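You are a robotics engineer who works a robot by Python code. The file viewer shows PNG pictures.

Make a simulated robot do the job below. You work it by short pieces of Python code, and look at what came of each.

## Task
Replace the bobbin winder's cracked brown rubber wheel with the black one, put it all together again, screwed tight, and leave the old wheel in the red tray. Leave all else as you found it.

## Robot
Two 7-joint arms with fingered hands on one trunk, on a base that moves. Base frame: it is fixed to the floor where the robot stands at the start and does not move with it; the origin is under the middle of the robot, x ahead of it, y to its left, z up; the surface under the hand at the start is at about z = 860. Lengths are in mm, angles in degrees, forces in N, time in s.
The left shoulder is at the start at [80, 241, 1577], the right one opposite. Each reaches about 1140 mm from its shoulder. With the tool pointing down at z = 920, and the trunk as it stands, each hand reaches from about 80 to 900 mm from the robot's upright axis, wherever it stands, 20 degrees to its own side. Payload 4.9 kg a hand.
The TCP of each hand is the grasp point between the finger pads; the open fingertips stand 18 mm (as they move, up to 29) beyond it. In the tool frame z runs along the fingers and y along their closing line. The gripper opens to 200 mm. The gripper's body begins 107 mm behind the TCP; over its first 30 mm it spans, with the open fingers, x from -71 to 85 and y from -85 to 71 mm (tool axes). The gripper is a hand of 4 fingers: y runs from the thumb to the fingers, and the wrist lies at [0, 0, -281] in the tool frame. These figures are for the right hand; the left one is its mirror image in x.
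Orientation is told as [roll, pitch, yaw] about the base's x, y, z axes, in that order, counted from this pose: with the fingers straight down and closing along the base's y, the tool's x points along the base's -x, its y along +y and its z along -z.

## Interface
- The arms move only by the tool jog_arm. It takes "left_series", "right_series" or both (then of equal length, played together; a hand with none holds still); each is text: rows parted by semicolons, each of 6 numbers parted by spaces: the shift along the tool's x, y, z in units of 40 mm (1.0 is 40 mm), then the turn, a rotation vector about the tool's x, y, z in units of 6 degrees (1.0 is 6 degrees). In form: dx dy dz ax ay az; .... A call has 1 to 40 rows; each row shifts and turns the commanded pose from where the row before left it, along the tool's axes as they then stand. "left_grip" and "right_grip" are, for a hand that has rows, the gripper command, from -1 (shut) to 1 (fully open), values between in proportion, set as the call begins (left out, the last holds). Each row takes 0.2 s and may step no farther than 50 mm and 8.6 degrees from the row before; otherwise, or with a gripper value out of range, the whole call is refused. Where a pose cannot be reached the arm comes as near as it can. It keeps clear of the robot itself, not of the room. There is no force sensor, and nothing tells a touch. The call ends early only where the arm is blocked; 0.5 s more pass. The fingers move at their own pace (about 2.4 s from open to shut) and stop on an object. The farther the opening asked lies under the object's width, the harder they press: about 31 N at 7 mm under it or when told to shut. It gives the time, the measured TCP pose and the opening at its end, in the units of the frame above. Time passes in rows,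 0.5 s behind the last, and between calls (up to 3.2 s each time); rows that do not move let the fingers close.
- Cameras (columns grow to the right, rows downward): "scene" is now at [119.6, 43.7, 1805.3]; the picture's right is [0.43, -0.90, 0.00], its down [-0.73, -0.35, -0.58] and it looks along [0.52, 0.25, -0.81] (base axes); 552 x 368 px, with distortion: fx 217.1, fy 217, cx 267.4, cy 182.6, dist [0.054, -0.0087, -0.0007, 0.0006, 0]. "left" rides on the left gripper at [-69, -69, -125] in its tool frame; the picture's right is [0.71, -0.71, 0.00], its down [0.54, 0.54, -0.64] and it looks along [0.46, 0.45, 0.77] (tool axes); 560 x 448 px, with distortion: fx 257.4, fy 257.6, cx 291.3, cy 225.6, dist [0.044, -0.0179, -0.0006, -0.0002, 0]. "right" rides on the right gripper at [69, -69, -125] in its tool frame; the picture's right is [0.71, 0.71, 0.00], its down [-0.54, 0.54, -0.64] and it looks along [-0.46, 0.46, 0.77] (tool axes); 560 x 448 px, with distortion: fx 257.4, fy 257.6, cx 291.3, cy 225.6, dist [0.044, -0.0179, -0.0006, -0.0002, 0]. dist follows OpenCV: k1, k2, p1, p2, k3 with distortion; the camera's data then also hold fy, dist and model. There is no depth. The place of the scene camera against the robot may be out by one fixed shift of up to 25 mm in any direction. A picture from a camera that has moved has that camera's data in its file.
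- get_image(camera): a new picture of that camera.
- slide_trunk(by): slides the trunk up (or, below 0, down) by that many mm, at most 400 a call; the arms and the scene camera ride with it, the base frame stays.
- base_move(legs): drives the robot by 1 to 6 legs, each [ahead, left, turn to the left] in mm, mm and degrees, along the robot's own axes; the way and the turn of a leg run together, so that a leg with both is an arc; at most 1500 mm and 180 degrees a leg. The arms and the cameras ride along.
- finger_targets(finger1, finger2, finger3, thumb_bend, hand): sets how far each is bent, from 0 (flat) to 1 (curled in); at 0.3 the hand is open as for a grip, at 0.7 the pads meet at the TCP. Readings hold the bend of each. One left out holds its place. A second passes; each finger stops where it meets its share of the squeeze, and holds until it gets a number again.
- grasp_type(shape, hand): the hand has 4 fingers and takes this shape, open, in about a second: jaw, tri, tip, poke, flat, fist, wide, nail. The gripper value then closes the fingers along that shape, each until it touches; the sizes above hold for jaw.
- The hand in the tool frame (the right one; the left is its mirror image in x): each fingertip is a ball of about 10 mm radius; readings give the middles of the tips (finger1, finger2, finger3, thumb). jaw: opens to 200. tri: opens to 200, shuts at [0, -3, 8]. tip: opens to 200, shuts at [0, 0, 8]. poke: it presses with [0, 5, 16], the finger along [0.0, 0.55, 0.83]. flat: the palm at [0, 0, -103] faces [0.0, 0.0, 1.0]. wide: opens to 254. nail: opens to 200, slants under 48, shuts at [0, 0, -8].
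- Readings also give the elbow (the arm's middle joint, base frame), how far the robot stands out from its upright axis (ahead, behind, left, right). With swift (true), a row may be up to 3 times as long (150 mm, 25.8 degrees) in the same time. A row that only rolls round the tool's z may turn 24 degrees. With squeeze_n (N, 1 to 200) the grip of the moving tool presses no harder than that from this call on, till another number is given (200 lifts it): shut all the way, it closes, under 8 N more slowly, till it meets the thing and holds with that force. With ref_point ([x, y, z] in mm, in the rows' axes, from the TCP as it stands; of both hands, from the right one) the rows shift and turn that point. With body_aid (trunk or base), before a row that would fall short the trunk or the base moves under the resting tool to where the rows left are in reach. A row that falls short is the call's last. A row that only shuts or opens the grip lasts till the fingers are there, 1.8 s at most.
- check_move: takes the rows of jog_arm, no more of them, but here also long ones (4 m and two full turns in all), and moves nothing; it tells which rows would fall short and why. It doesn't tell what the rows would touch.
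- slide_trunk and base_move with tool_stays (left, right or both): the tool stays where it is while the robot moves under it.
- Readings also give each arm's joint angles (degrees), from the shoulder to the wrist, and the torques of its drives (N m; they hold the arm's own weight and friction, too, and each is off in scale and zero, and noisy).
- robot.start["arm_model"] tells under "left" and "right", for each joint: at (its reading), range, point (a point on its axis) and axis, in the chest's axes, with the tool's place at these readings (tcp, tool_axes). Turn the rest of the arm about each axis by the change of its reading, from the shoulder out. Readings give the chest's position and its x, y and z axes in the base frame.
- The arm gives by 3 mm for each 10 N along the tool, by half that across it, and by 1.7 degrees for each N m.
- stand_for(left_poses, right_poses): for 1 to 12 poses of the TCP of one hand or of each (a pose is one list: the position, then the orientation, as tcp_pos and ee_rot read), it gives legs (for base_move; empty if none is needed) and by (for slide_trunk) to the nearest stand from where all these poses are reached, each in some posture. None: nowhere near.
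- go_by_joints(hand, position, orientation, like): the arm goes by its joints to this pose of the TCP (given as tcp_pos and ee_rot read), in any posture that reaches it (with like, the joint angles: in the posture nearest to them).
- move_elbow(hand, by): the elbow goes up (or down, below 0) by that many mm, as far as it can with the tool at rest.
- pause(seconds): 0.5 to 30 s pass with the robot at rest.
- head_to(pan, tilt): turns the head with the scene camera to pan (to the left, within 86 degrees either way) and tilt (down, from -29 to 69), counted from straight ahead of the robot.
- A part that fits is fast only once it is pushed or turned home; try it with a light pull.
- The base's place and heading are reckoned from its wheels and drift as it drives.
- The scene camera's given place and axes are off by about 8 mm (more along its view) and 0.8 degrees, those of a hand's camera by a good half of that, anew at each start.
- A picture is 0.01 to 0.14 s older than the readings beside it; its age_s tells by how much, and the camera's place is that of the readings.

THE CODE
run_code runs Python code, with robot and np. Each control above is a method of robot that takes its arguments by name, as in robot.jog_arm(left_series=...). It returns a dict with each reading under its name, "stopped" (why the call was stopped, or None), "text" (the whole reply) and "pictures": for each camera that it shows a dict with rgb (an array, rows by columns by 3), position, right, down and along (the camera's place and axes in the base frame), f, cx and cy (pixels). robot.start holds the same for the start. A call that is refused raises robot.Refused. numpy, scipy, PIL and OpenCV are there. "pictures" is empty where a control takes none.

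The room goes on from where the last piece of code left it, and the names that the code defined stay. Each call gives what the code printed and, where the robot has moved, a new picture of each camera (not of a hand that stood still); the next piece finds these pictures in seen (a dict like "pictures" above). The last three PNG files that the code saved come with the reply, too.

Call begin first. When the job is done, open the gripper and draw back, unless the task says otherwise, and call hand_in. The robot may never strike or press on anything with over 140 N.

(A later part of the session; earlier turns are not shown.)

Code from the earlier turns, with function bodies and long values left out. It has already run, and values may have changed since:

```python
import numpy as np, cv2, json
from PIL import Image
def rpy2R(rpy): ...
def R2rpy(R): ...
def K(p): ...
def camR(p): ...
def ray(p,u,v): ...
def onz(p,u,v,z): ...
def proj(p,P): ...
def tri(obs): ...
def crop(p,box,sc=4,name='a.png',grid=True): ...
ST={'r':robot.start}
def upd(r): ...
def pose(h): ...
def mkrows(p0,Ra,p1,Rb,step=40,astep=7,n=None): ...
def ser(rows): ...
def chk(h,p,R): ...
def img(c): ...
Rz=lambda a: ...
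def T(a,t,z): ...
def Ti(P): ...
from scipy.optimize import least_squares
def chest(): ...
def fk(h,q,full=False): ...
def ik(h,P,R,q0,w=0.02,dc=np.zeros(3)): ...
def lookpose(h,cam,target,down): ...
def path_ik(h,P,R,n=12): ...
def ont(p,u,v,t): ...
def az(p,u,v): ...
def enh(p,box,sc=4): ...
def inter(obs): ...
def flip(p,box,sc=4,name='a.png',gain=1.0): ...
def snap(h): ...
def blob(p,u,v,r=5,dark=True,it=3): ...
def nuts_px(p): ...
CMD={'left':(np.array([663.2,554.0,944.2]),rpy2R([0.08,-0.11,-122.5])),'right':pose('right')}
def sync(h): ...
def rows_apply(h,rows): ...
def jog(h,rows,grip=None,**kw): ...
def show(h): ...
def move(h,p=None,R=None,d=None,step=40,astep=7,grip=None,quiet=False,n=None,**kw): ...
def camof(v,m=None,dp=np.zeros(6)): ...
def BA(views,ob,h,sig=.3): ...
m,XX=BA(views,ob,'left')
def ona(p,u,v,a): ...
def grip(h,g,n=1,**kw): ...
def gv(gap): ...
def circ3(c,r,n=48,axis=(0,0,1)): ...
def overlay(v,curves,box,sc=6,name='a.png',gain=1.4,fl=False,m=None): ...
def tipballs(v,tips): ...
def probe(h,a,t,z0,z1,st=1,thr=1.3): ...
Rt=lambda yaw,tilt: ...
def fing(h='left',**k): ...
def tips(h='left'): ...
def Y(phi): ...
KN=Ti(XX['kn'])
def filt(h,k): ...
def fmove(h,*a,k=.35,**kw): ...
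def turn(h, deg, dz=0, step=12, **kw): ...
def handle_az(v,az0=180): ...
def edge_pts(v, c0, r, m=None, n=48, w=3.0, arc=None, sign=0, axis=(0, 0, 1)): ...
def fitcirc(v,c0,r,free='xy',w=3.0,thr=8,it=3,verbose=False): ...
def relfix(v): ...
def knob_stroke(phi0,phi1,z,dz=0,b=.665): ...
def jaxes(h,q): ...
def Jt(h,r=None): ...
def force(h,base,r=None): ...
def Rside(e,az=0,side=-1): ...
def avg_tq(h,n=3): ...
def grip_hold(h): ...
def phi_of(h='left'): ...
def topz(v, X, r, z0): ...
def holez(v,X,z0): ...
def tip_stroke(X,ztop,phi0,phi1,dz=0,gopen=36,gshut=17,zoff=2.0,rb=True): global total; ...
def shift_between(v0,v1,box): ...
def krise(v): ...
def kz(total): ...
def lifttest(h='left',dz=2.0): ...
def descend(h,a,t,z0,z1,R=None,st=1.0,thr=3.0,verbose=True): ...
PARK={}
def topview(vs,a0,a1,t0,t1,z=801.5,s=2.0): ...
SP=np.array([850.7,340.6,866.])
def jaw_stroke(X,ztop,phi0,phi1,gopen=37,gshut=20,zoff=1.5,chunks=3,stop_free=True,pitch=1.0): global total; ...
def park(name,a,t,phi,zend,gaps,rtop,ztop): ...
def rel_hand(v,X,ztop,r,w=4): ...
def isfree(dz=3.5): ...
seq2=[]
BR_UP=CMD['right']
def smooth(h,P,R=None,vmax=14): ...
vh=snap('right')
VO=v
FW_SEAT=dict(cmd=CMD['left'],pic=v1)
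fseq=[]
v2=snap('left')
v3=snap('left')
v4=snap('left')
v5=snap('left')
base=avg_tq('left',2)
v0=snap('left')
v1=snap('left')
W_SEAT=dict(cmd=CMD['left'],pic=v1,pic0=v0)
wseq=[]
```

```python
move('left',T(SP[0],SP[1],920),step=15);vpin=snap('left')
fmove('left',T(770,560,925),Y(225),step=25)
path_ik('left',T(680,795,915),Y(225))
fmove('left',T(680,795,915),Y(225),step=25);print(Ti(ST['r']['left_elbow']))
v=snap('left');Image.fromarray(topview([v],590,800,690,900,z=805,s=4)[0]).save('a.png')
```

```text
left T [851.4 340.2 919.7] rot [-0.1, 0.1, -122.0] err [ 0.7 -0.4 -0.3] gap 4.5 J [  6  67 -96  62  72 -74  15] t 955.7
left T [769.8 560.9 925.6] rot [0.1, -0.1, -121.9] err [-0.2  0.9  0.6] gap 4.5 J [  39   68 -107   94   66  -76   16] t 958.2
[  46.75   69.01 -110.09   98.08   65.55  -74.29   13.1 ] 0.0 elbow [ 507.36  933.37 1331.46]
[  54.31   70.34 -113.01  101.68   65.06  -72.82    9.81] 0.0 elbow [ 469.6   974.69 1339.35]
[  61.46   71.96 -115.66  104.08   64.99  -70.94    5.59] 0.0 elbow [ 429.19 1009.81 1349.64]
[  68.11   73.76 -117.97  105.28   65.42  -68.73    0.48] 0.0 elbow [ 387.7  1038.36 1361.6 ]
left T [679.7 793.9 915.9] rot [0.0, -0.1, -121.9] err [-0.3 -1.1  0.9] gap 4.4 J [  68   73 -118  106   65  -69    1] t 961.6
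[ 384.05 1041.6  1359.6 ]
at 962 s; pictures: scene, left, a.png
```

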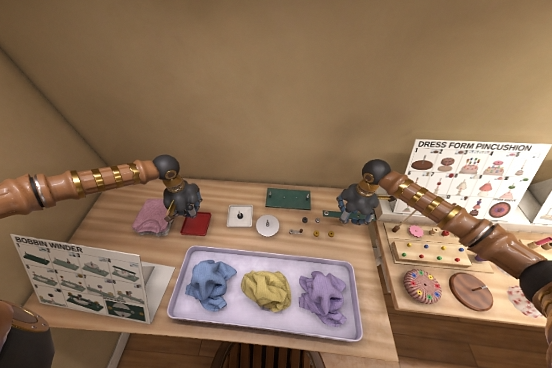

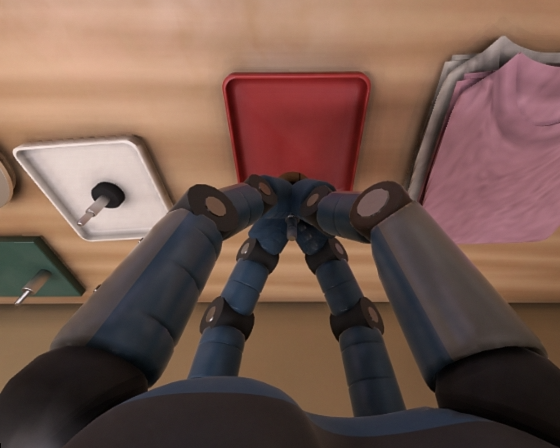

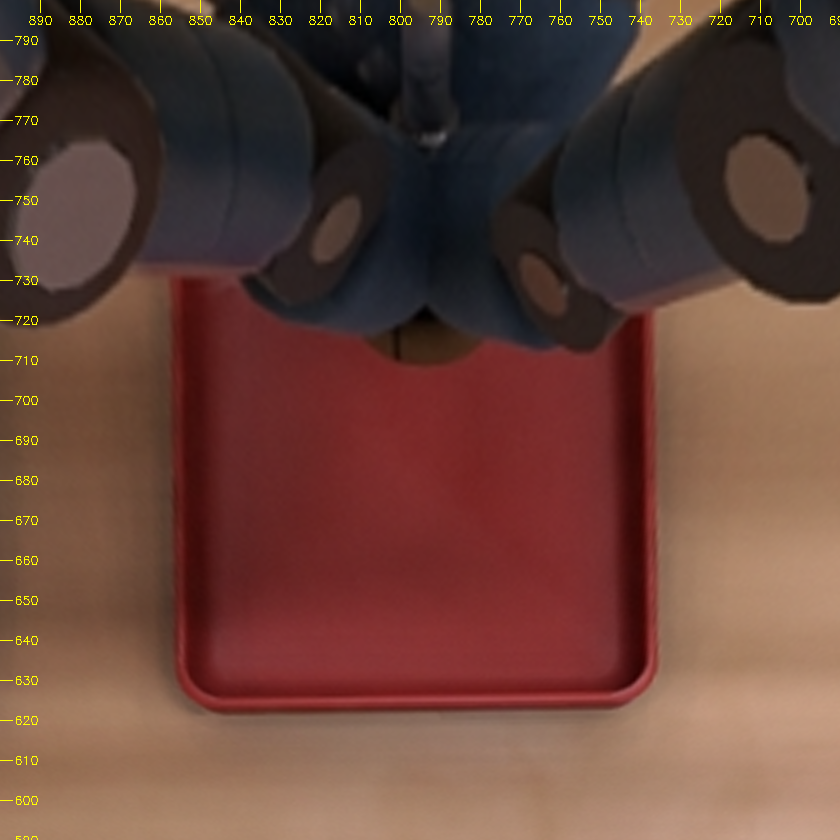

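```python
fmove('left',T(680,795,855),Y(225),step=15)
z,hit,b=descend('left',680,795,844,834,st=1.0,thr=2.5)
move('left',T(680,795,z+1),quiet=True)
grip('left',gv(11));grip('left',gv(26));v1=snap('left')
move('left',T(680,795,905),step=12);v2=snap('left')
fmove('left',T(733,605,905),Y(225),step=25);v3=snap('left')
Image.fromarray(np.hstack([overlay(x,[],(250,120,330,240),6,None) for x in (v1,v2,v3)])).save('a.png')
```

```text
left T [678.2 794.8 853.8] rot [0.0, -0.1, -121.9] err [-1.8 -0.2 -1.2] gap 4.2 J [  67   69 -121  100   61  -66   -1] t 963.1
  z 843.0 meas [680.2 795.5 843. ] F [-0.3 -0.  -0. ]
  z 842.0 meas [679.5 795.2 842.3] F [0.  0.2 0.2]
  z 841.0 meas [681.2 795.1 840. ] F [-0.4  0.2 -0.6]
  z 840.0 meas [681.2 795.2 839.6] F [-0.4  0.3 -0.2]
  z 839.0 meas [679.8 796.2 840. ] F [-0.4  0.3  4.7]
left T [679.5 795.4 904.3] rot [0.0, -0.1, -121.9] err [-0.5  0.4 -0.7] gap 26.6 J [  68   73 -118  105   64  -69    1] t 974.2
left T [732.2 604.9 905.2] rot [0.0, -0.1, -121.9] err [-0.8 -0.1  0.2] gap 26.6 J [  47   67 -111   99   63  -75   16] t 977.1
at 977 s; pictures: scene, left, a.png
```

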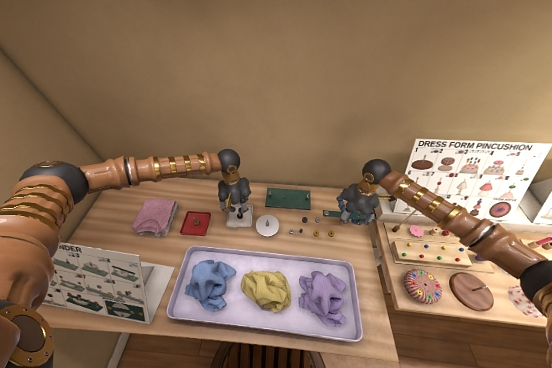

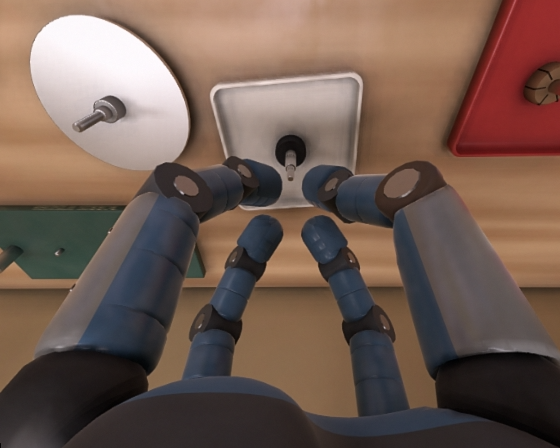

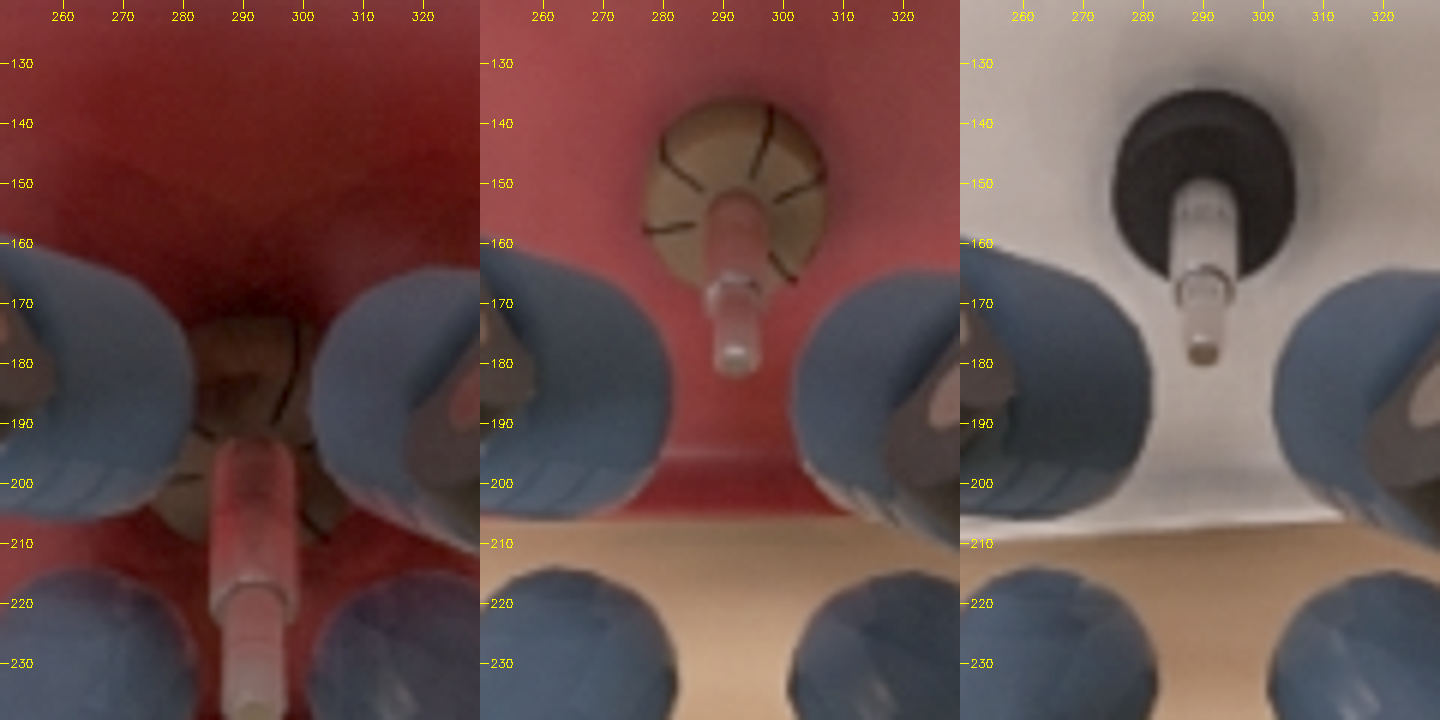

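```python
BW=(731.5,603.6)
fmove('left',T(*BW,842.5),Y(225),step=12)
fmove('left',T(*BW,842.5),Y(225));v0=snap('left')
Image.fromarray(np.hstack([overlay(x,[],(260,160,325,245),9,None) for x in (W_SEAT['pic0'],v0)])).save('a.png')
```

```text
left T [729.8 603.8 843.4] rot [0.0, -0.1, -121.9] err [-1.7  0.2  0.9] gap 26.6 J [  45   63 -114   93   60  -70   14] t 978.8
left T [732.2 603.9 842.9] rot [0.0, -0.1, -121.9] err [0.7 0.3 0.4] gap 26.6 J [  45   63 -114   93   60  -70   14] t 979.5
at 979 s; pictures: scene, left, a.png
```

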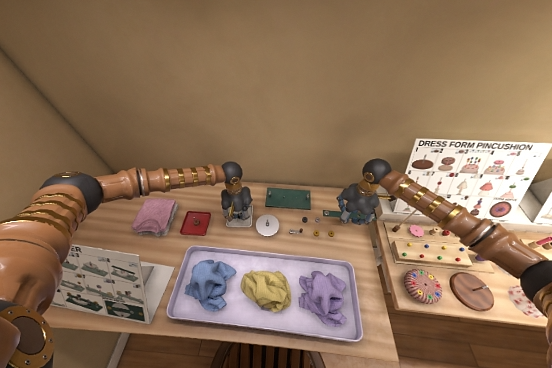

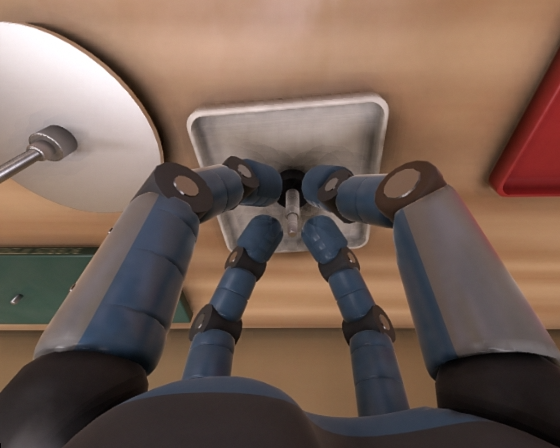

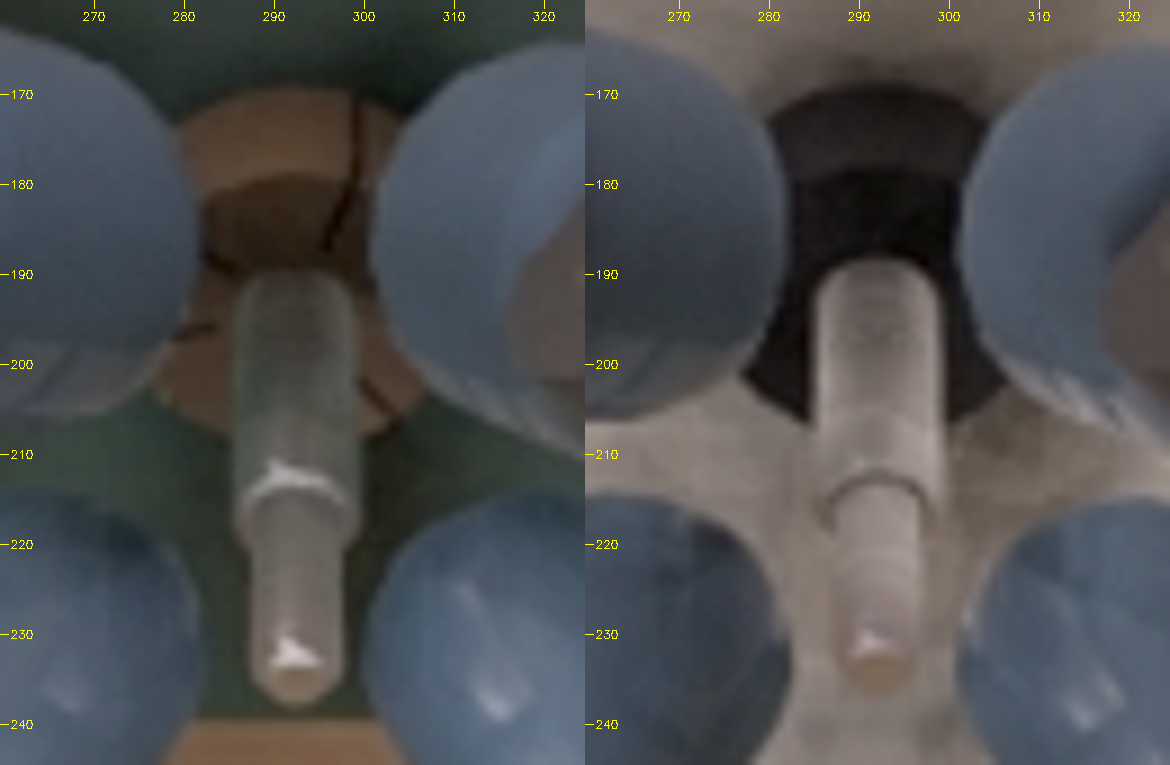

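```python
grip('left',gv(12));grip('left',gv(3));grip('left',gv(3));tips();v1=snap('left')
move('left',T(*BW,860),step=5);move('left',T(*BW,920),step=20)
fmove('left',T(SP[0],SP[1],920),Y(225),step=25)
fmove('left',T(SP[0],SP[1],880),Y(225),step=15)
fmove('left',T(SP[0],SP[1],868),Y(225),step=6)
def scene_shift(ref,v,pts,hw=12,verbose=False):
    c=camof(ref);A=[];bb=[]
    for X in pts:
        u=proj(c,X)[0]
        if not(hw+13<u[0]<547-hw and hw+13<u[1]<435-hw): continue
        box=(int(u[0])-hw,int(u[1])-hw,int(u[0])+hw,int(u[1])+hw);s=shift_between(ref,v,box)
        J=np.array([(proj(c,X+T(*e))[0]-u) for e in np.eye(3)]).T;A.append(J);bb.append(s)
        if verbose: print('   ',np.round(u),s)
    A=np.vstack(A);bb=np.concatenate(bb)
    s=least_squares(lambda x:np.r_[A@x-bb,x[2]*.05],np.zeros(3),loss='cauchy',f_scale=.3)
    return s.x,np.round(s.fun[:-1],1)   # how the scene lies against the hand, compared with ref
PTS_W=[XX['cFR'],XX['cFL'],T(849.4,471.6,858),T(850,402.3,822),T(849.4,471.6,818),XX['cBL']]
v=snap('left');print(Ti(wseq[-1][0][0]),scene_shift(wseq[-1][1],v,PTS_W,verbose=True))
Image.fromarray(np.hstack([overlay(x,[],(260,160,325,245),9,None) for x in (wseq[-1][1],v)])).save('a.png')
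```

```text
tips [[-10.7, 0.1, 8.7], [0.6, 11.3, 8.3], [11.4, -0.3, 6.8], [-0.8, -9.1, 8.2]] tq [-0.56, 26.76, 11.69, 6.09, -0.06, -0.02, 0.5]
left T [732.6 604.8 859.1] rot [0.0, -0.1, -121.9] err [ 1.1  1.2 -0.9] gap 3.0 J [  45   64 -113   95   60  -71   14] t 983.5
left T [732.5 602.6 918.4] rot [0.0, 0.0, -121.9] err [ 1.  -1.  -1.6] gap 3.3 J [  46   68 -110  101   63  -76   16] t 984.6
left T [849.8 340.3 919.8] rot [-0.2, 0.0, -122.0] err [-0.9 -0.3 -0.2] gap 2.9 J [  6  66 -94  62  71 -75  14] t 987.6
left T [850.9 340.4 880.9] rot [0.1, 0.4, -122.0] err [ 0.2 -0.2  0.9] gap 2.9 J [  4  64 -96  57  70 -72  12] t 989.5
left T [850.  339.9 867. ] rot [0.1, 0.4, -122.0] err [-0.7 -0.7 -1. ] gap 2.9 J [  3  63 -95  55  70 -71  12] t 990.7
    [183.  97.] [-0.65 -0.2 ]
    [505. 206.] [1.35 0.15]
    [377. 178.] [0.72 0.12]
    [471. 174.] [ 1.05 -0.4 ]
    [462. 227.] [ 0.67 -0.29]
[850.59 340.58 867.97] (array([-0.48,  0.06,  0.83]), array([ 0.1, -0.3,  0. ,  0. , -0.2, -0.1, -0.1,  0.4,  0.1,  0.5]))
at 991 s; pictures: scene, left, a.png
```

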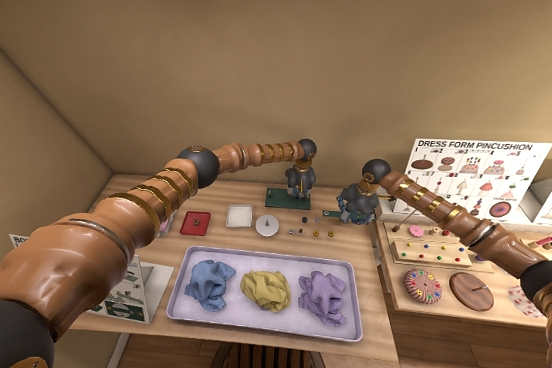

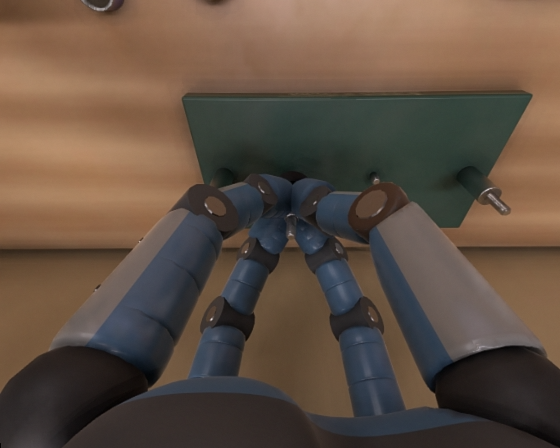

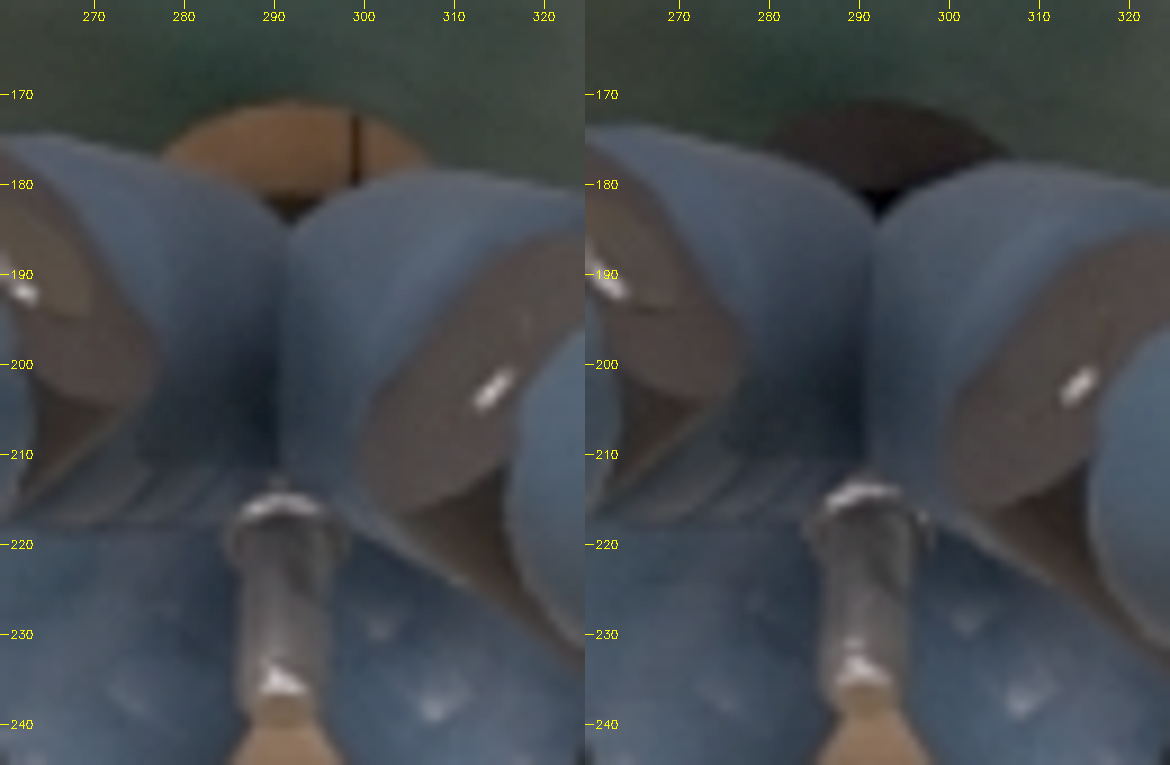

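```python
def insert(h,z1,st=1.5,thr=4.0,lat=7.0,b=None,log=None):
    b=avg_tq(h,2) if b is None else b
    while CMD[h][0][2]>z1+.01:
        r=move(h,d=[0,0,-min(st,CMD[h][0][2]-z1)],quiet=True);F=force(h,b)[0]
        print('  cmd z %.1f'%CMD[h][0][2],np.round(Ti(r[h+'_tcp_pos']),1),'F',F)
        if log is not None: log.append(snap(h))
        if F[2]>thr or np.hypot(F[0],F[1])>lat: return True,b
    return False,b
move('left',d=[-.3,0,0],quiet=True)
hit,b=insert('left',848)
v=snap('left');print(scene_shift(W_SEAT['pic'],v,PTS_W))
Image.fromarray(np.hstack([overlay(x,[],(260,160,325,245),9,None) for x in (W_SEAT['pic'],v)])).save('a.png')
```

```text
cmd z 866.1 [850.7 339.5 865.6] F [-0.  -0.1 -0.8]
  cmd z 864.6 [850.6 340.  864.5] F [-0.2  0.3 -1.3]
  cmd z 863.1 [851.4 340.2 863.9] F [-0.1 -0.5 -0.3]
  cmd z 861.6 [850.9 339.  861.6] F [-0.3 -0.1  0.4]
  cmd z 860.1 [850.6 339.2 859.9] F [-0.1  0.1 -0.4]
  cmd z 858.6 [850.5 339.6 857.3] F [-0.1  0.2  0.7]
  cmd z 857.1 [850.5 341.7 856.6] F [-0.4 -0.1  0.7]
  cmd z 855.6 [850.6 340.6 856.7] F [-0.6 -0.3  0.6]
  cmd z 854.1 [850.4 338.5 853.8] F [-0.4 -0.1 -0.1]
  cmd z 852.6 [852.6 340.  852.1] F [-0.7  0.4  0.2]
  cmd z 851.1 [850.7 340.1 851.7] F [0.2 0.3 1.2]
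  cmd z 849.6 [850.9 340.4 851.4] F [ 0.2 -0.1  5. ]
(array([-0.16, -0.35,  1.22]), array([ 0. , -0.2, -0. ,  0. ,  1.4, -0.2, -0.2,  0.2,  0.1,  0.3]))
at 1001 s; pictures: scene, left, a.png
```

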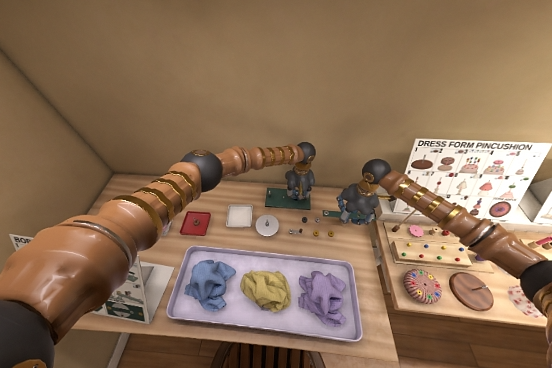

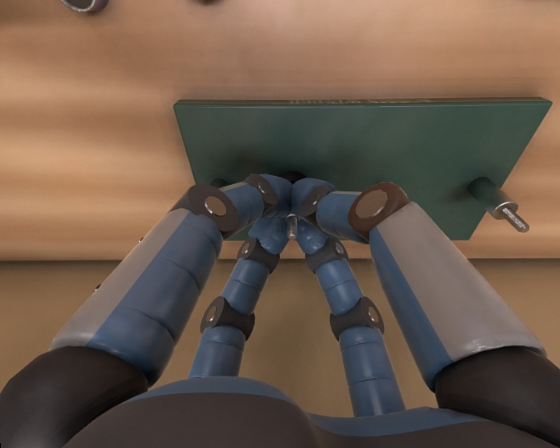

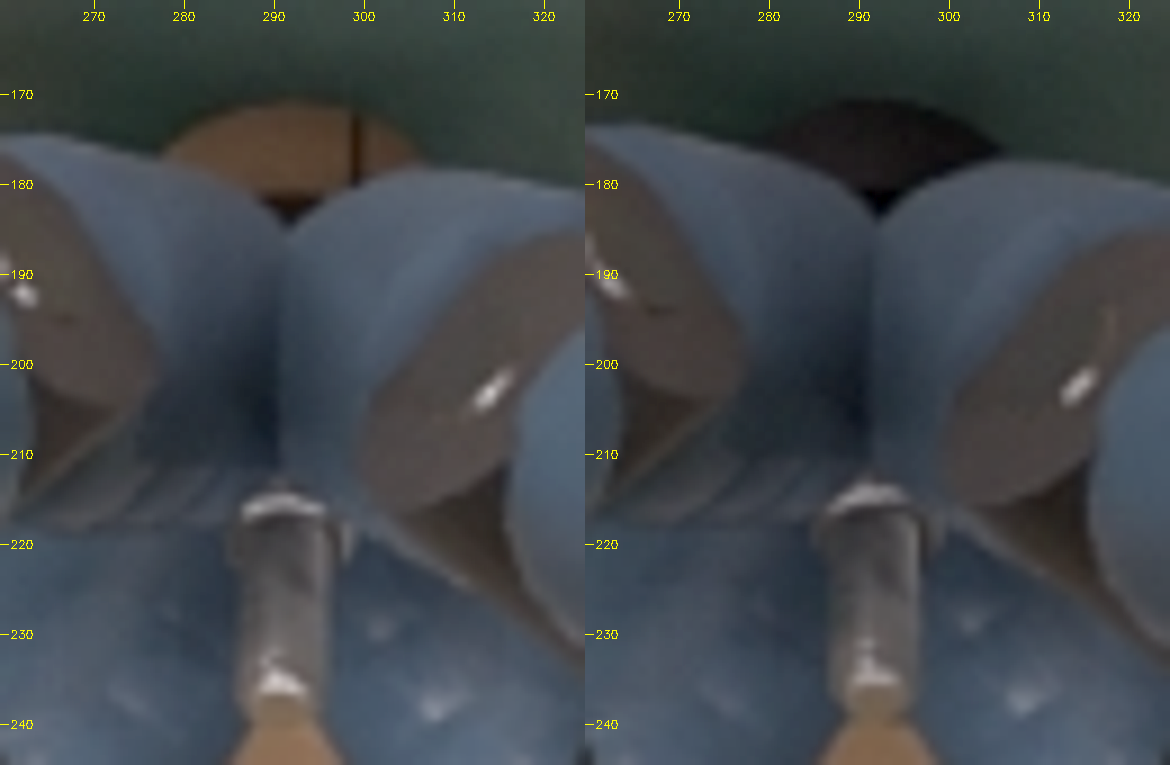

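```python
move('left',d=[0,0,-1.2]);print(force('left',b));move('left',d=[0,0,2.6])
grip('left',gv(12));grip('left',gv(26))
fmove('left',T(SP[0],SP[1],853),Y(225));v=snap('left');print(scene_shift(W_SEAT['pic0'],v,PTS_W))
move('left',T(SP[0],SP[1],905),step=12)
Image.fromarray(np.hstack([overlay(x,[],(260,160,325,245),9,None) for x in (W_SEAT['pic0'],v)])).save('a.png')
fmove('left',T(695,470,905),Y(225),step=25)
fmove('left',T(695,470,856),Y(225),step=12);fmove('left',T(695,470,856),Y(225));v0=snap('left');print(rel_hand(v0,(695,470),817,53.9))
overlay(v0,[],(200,80,380,260),4,'b.png');
```

```text
left T [851.  340.2 851.3] rot [0.0, 0.3, -122.0] err [ 0.9 -0.2  2.9] gap 3.0 J [  1  62 -95  52  69 -70  10] t 1001.9
(array([-1.1,  0.7,  7.8]), np.float64(0.06))
left T [850.8 340.2 851.5] rot [0.0, 0.3, -122.0] err [ 0.7 -0.1  0.5] gap 3.0 J [  2  62 -95  52  69 -70  10] t 1002.6
left T [851.  340.6 853. ] rot [0.1, -0.2, -122.0] err [ 0.3 -0.   0. ] gap 24.6 J [  2  62 -94  52  70 -70  10] t 1005.7
(array([ 0.16,  0.4 , -0.35]), array([-0.1,  1.7, -2.6,  0. ,  0.9, -0.4, -2. ,  0.2,  0.1, -1.1]))
left T [850.4 342.8 904.6] rot [0.1, -0.1, -122.0] err [-0.3  2.2 -0.4] gap 24.6 J [  5  65 -95  60  70 -74  13] t 1007.2
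left T [693.7 469.1 904.6] rot [0.1, -0.1, -122.0] err [-1.3 -0.9 -0.4] gap 24.6 J [  33   64 -109  101   60  -78   29] t 1009.7
left T [697.2 469.9 856.8] rot [0.0, -0.1, -122.0] err [ 2.2 -0.1  0.8] gap 24.6 J [  32   61 -111   95   58  -74   28] t 1011.2
left T [695.  471.7 856. ] rot [0.1, -0.1, -122.0] err [0.  1.7 0. ] gap 24.6 J [  32   61 -111   95   58  -74   28] t 1011.9
(array([ 0.36, -1.52]), 17, array([695.39, 470.13, 817.  ]))
at 1012 s; pictures: scene, left, a.png, b.png
```

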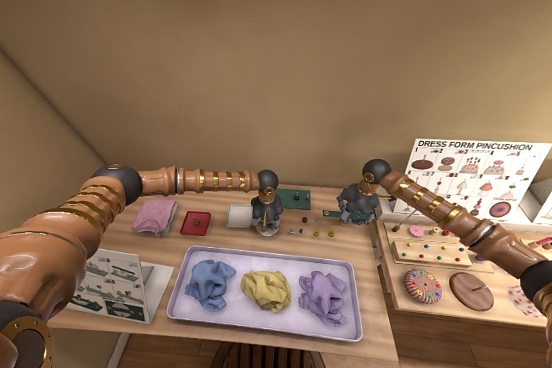

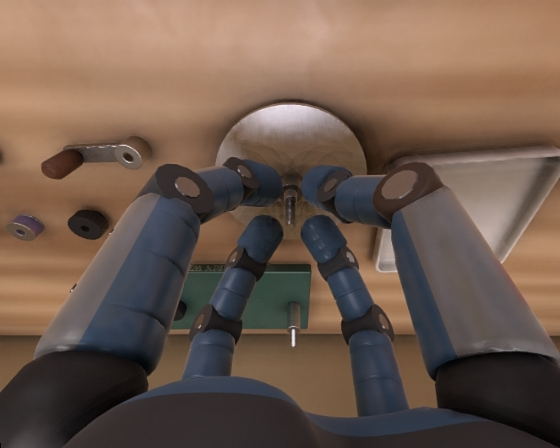

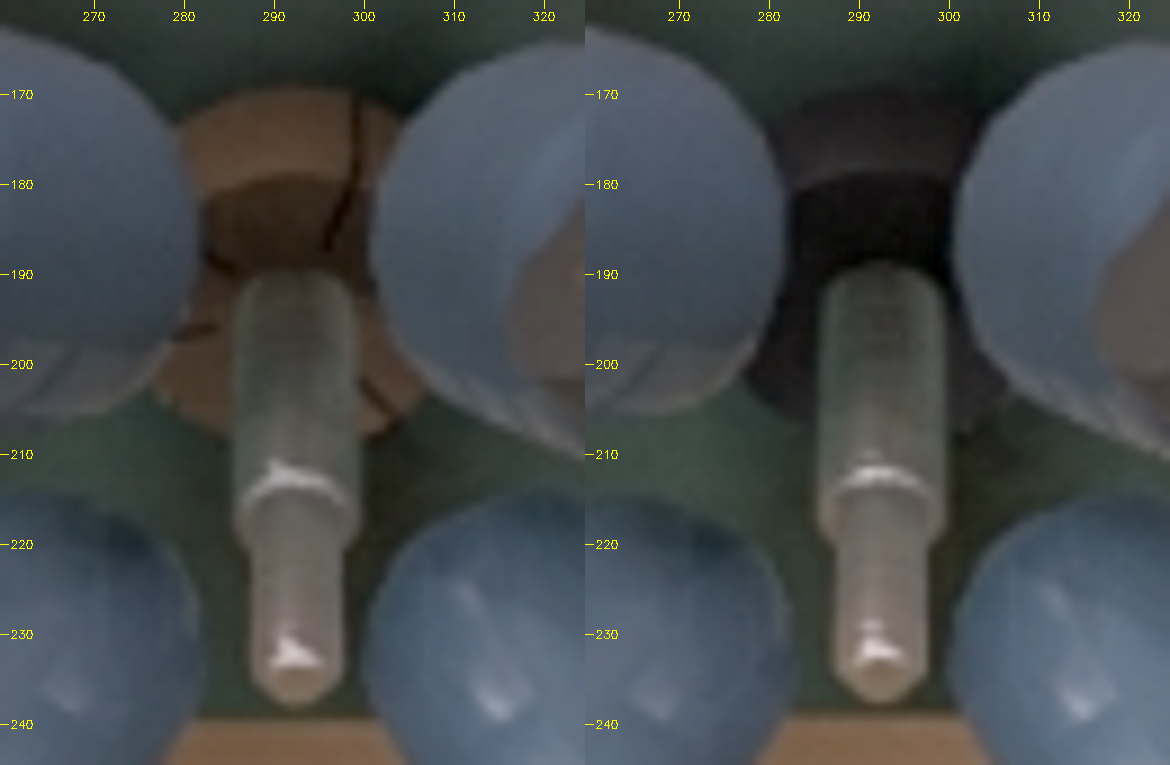

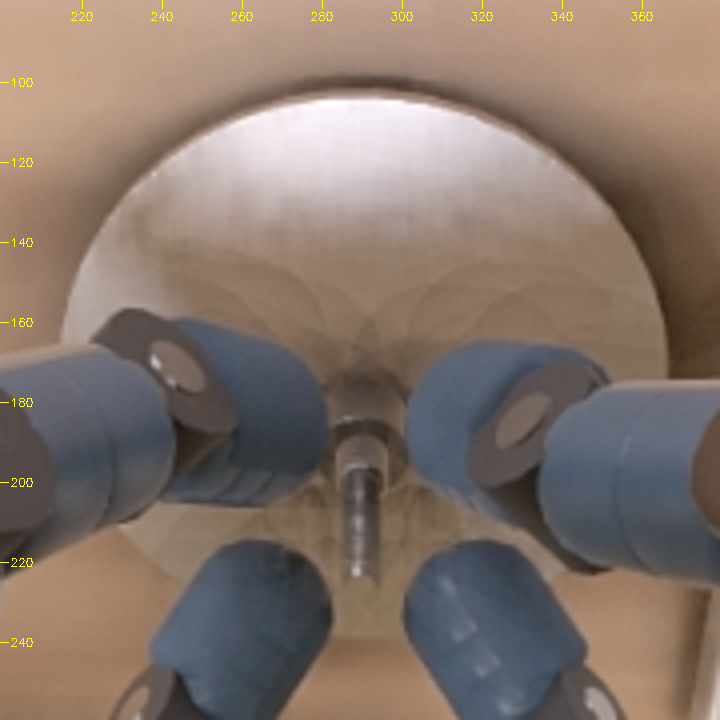

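```python
move('left',d=[-.3,-1.2,0]);v0=snap('left');print(rel_hand(v0,(695,470),817,53.9))
grip('left',gv(10));grip('left',gv(0));grip('left',gv(0));tips()
move('left',d=[0,0,12],step=3);move('left',T(695,470,930),step=15)
smooth('left',T(780,402.3,935));filt('left',.3)
smooth('left',T(KN[0],KN[1],935));filt('left',.3)
fmove('left',T(KN[0],KN[1],905),Y(225),step=6)
PTS_F=[XX['cFR'],XX['cFL'],T(851.2,289.5,858),T(851.2,289.5,818),T(851.2,289.5,846)]
v=snap('left');ref=fseq[-1][1];print(Ti(fseq[-1][0][0]),scene_shift(ref,v,PTS_F,verbose=True))
print('in hand',shift_between(ref,v,(232,95,352,150)),shift_between(ref,v,(285,213,299,231)))
Image.fromarray(np.hstack([overlay(x,[],(190,80,390,260),4,None) for x in (ref,v)])).save('a.png')
```

```text
left T [694.7 470.  856.5] rot [0.1, -0.1, -122.0] err [0.  0.6 0.5] gap 24.6 J [  32   61 -111   95   58  -74   28] t 1012.6
(array([ 1.34, -0.39]), 15, array([696.07, 469.48, 817.  ]))
tips [[-8.7, 0.8, 3.3], [0.2, 9.7, 3.9], [8.4, 0.5, 4.5], [0.3, -9.4, 4.6]] tq [-0.56, 25.8, 11.81, 7.29, 0.07, 0.0, 0.31]
left T [695.4 469.3 869. ] rot [0.1, -0.1, -122.0] err [ 0.7 -0.1  1. ] gap 11.8 J [  33   62 -111   97   58  -75   28] t 1016.4
left T [695.1 469.5 930.3] rot [0.1, -0.1, -122.0] err [ 0.1 -0.5  0.3] gap 11.8 J [  34   65 -108  103   61  -80   30] t 1017.9
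left T [779.2 402.2 934.8] rot [0.1, 0.2, -121.9] err [-0.8 -0.1 -0.2] gap 12.1 J [  20   66 -100   85   66  -78   24] t 1021.0
left T [850.1 401.2 934.7] rot [0.1, 0.2, -121.9] err [ 0.1 -1.1 -0.3] gap 12.1 J [ 15  67 -96  70  70 -77  14] t 1023.3
left T [850.2 402.3 903.9] rot [0.1, 0.2, -121.9] err [ 0.1 -0.1 -1.1] gap 12.1 J [ 13  66 -97  67  69 -74  13] t 1024.8
    [114.  84.] [-1.9   0.52]
    [410.  83.] [0.76 0.67]
    [142. 178.] [-1.18  1.62]
    [162. 155.] [-1.29  1.11]
    [148. 170.] [-1.03  1.43]
[850.12 402.3  905.  ] (array([ 0.01, -0.14,  2.17]), array([ 0.2,  0.2,  0.1,  0. , -0.3, -0.1,  0.2,  0. , -0.3, -0.1]))
in hand [-0.66  1.36] [-0.83  1.11]
at 1025 s; pictures: scene, left, a.png
```

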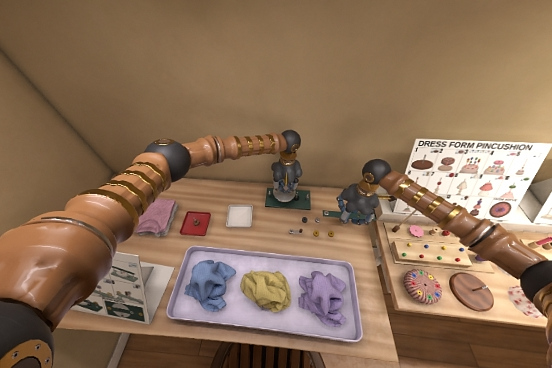

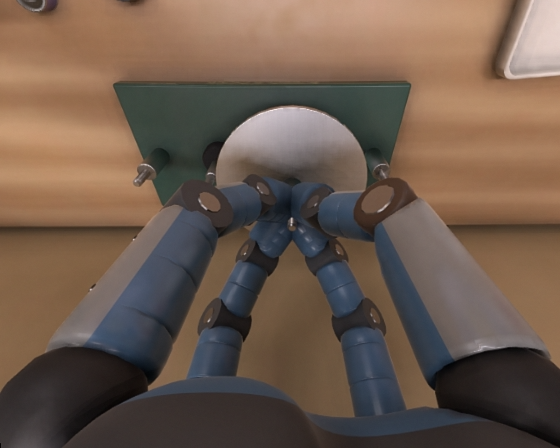

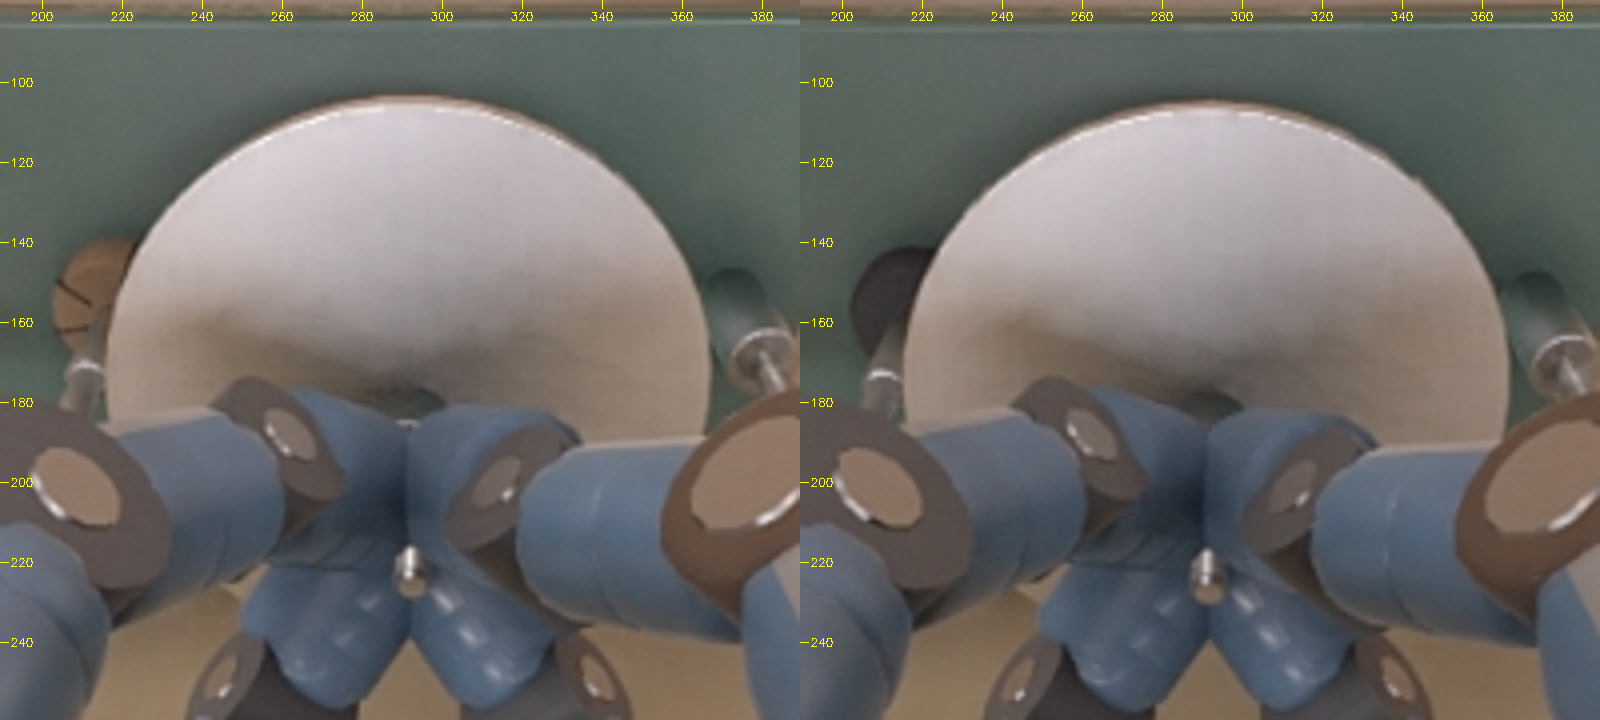

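```python
move('left',d=[-.6,.3,0],quiet=True)
move('left',d=[0,0,-21],step=4)
v=snap('left');print(Ti(fseq[5][0][0]),scene_shift(fseq[5][1],v,PTS_F))
hit,b=insert('left',868,thr=6.0)
v=snap('left');print(scene_shift(FW_SEAT['pic'],v,PTS_F))
```

```text
left T [849.7 400.6 884. ] rot [0.1, 0.2, -121.9] err [ 0.2 -2.   0.4] gap 12.1 J [ 12  64 -97  65  68 -73  12] t 1027.2
[850.12 402.3  883.  ] (array([ 0.27,  0.55, -0.65]), array([ 0.3,  0.2,  0. , -0.1, -0.1, -0.1, -0.1,  0.2, -0.1, -0.1]))
  cmd z 882.1 [848.3 400.4 882.8] F [-0.1 -0.2  0.5]
  cmd z 880.6 [849.3 402.3 879.4] F [-0.7 -0.3  1. ]
  cmd z 879.1 [849.2 402.6 878.3] F [-0.4  0.4  2.6]
  cmd z 877.6 [849.1 401.5 877.2] F [-0.2 -0.3  0. ]
  cmd z 876.1 [848.6 403.  876.1] F [-0.1  0.5  1.5]
  cmd z 874.6 [849.1 403.1 875. ] F [0.2 0.3 0.6]
  cmd z 873.1 [849.8 403.  873.3] F [ 0.  -0.2  0.7]
  cmd z 871.6 [849.8 402.4 871.6] F [ 0.1 -0.1  0.8]
  cmd z 870.1 [848.7 402.5 870.3] F [0.6 0.4 0.8]
  cmd z 868.6 [849.5 402.2 869.9] F [2.4 0.9 2.6]
  cmd z 868.0 [849.5 402.2 869.9] F [2.8 1.  3.7]
(array([ 0.53, -0.1 ,  1.91]), array([ 0.4,  0.1,  0.1,  0.1, -0.1, -0.2,  0. ,  0.2, -0.2, -0.2]))
at 1036 s; pictures: scene, left
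```

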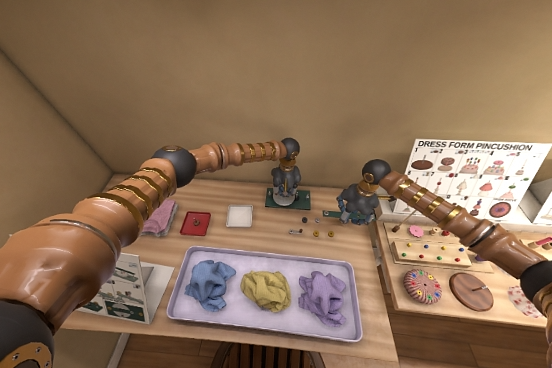

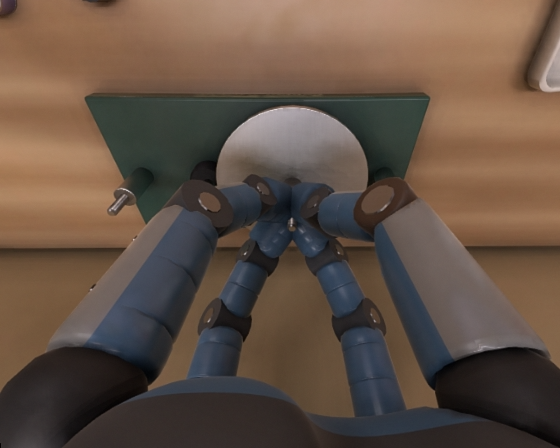

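```python
move('left',d=[0.5,0,-1.5]);print(force('left',b));move('left',d=[0,0,2.8])
grip('left',gv(10));grip('left',gv(26))
move('left',T(KN[0],KN[1],912),step=10)
fmove('left',T(770,400,905),Y(225),grip=gv(100));grip('left',gv(100));fmove('left',T(770,400,905),Y(225));v=snap('left')
Image.fromarray(np.vstack([overlay(x,[],(170,170,400,290),6,None,fl=True) for x in (VO,v)])).save('a.png')
print(shift_between(VO,v,(175,215,200,262)),shift_between(VO,v,(283,225,307,272)),shift_between(VO,v,(260,183,330,205)))
```

```text
left T [850.9 402.2 868.1] rot [0.1, 0.2, -121.9] err [ 0.9 -0.4  1.6] gap 12.1 J [ 12  63 -98  62  69 -71  11] t 1037.0
(array([0.2, 1.2, 7.8]), np.float64(0.1))
left T [850.7 402.2 868.5] rot [0.1, 0.2, -121.9] err [ 0.7 -0.4 -0.8] gap 12.1 J [ 12  63 -98  63  68 -71  11] t 1037.7
left T [849.7 402.3 911.4] rot [0.2, 0.3, -121.9] err [-0.4 -0.1 -0.6] gap 26.3 J [ 14  66 -98  68  70 -74  14] t 1041.4
left T [769.3 399.6 904.7] rot [0.1, 0.1, -121.9] err [-0.7 -0.4 -0.3] gap 97.8 J [  20   64 -102   83   64  -77   24] t 1042.5
left T [770.1 399.3 904.5] rot [-0.3, -0.1, -122.0] err [ 0.1 -0.7 -0.5] gap 98.8 J [  20   64 -101   83   65  -77   24] t 1043.9
[-0.09 -0.57] [-0.26 -0.02] [ 0.12 -0.27]
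at 1044 s; pictures: scene, left, a.png
```

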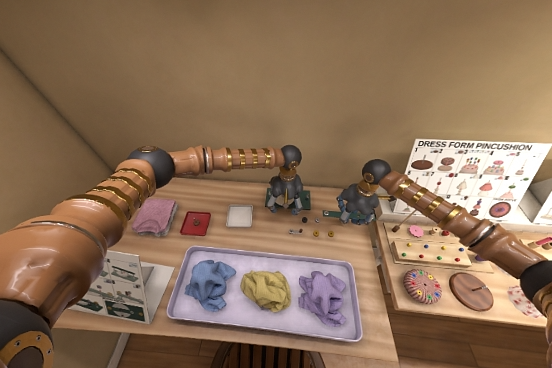

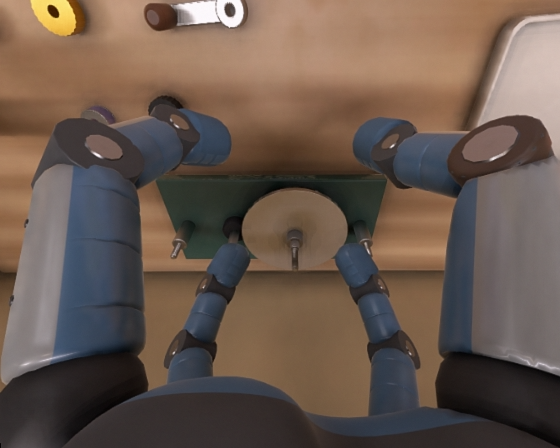

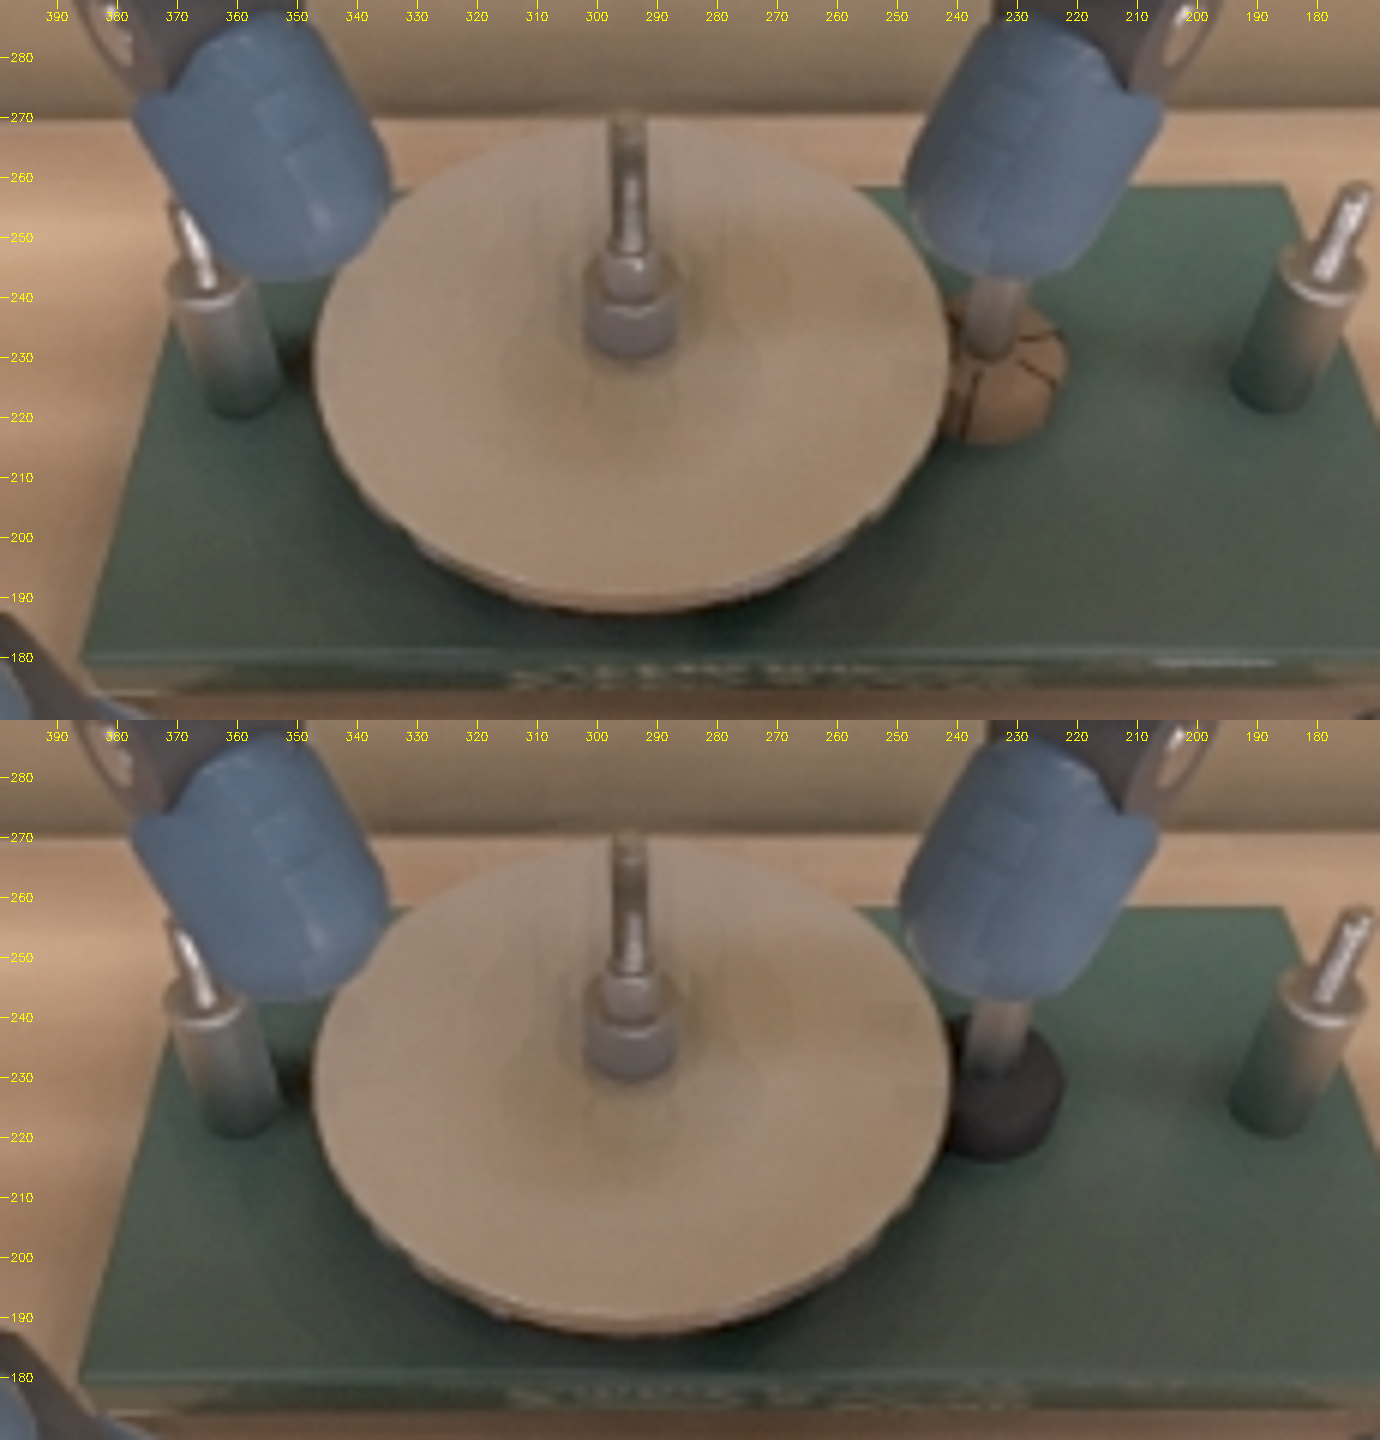

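```python
fmove('left',T(800,520,935),Y(180))
fmove('left',T(830,600,930),Y(135))
fmove('left',T(835,572,890),Y(135));fmove('left',T(835,572,890),Y(135))
vh2=snap('right');print('in hand since hover',shift_between(vh,vh2,(258,14,320,72)),shift_between(vh,vh2,(272,288,304,312)))
smooth('right',BR_UP[0]+[0,0,5],BR_UP[1])
smooth('right',seq2[-1][0][0],vmax=4)
vr=snap('right');vl=snap('left');ref=seq2[-1][1]
Image.fromarray(np.hstack([overlay(x,[],(190,0,390,330),3,None) for x in (ref,vr)])).save('a.png')
Image.fromarray(np.hstack([overlay(x,[],(250,225,365,395),6,None,fl=True) for x in (seq2[-1][2],vl)])).save('b.png')
```

```text
left T [801.5 519.5 935. ] rot [0.3, 0.1, -167.2] err [ 1.5 -0.5 -0. ] gap 98.8 J [  31   72 -108   88   72  -72  -28] t 1045.9
left T [830.8 599.4 929. ] rot [0.0, -0.1, 147.8] err [ 0.8 -0.6 -1. ] gap 98.8 J [  36   75 -111   84   76  -68  -82] t 1048.6
left T [836.2 572.6 890.6] rot [0.0, -0.2, 147.8] err [1.2 0.6 0.6] gap 98.8 J [  31   72 -112   78   76  -66  -82] t 1049.5
left T [835.8 572.3 890.3] rot [0.0, -0.1, 147.8] err [0.8 0.3 0.3] gap 98.8 J [  31   72 -112   78   75  -66  -82] t 1050.2
in hand since hover [0.25 0.3 ] [-0.26 -0.5 ]
right T [849.9 377.4 906.1] rot [-0.1, -0.3, 58.6] err [-1.5 -0.6 -1.4] gap 50.0 J [ 22  56 -86  73  56 -84 -84] t 1058.0
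right T [849.8 377.5 889.9] rot [-0.1, -0.3, 58.6] err [-1.6 -0.5 -0.6] gap 50.0 J [ 22  56 -87  71  56 -82 -84] t 1059.9
at 1060 s; pictures: scene, right, left, a.png, b.png
```

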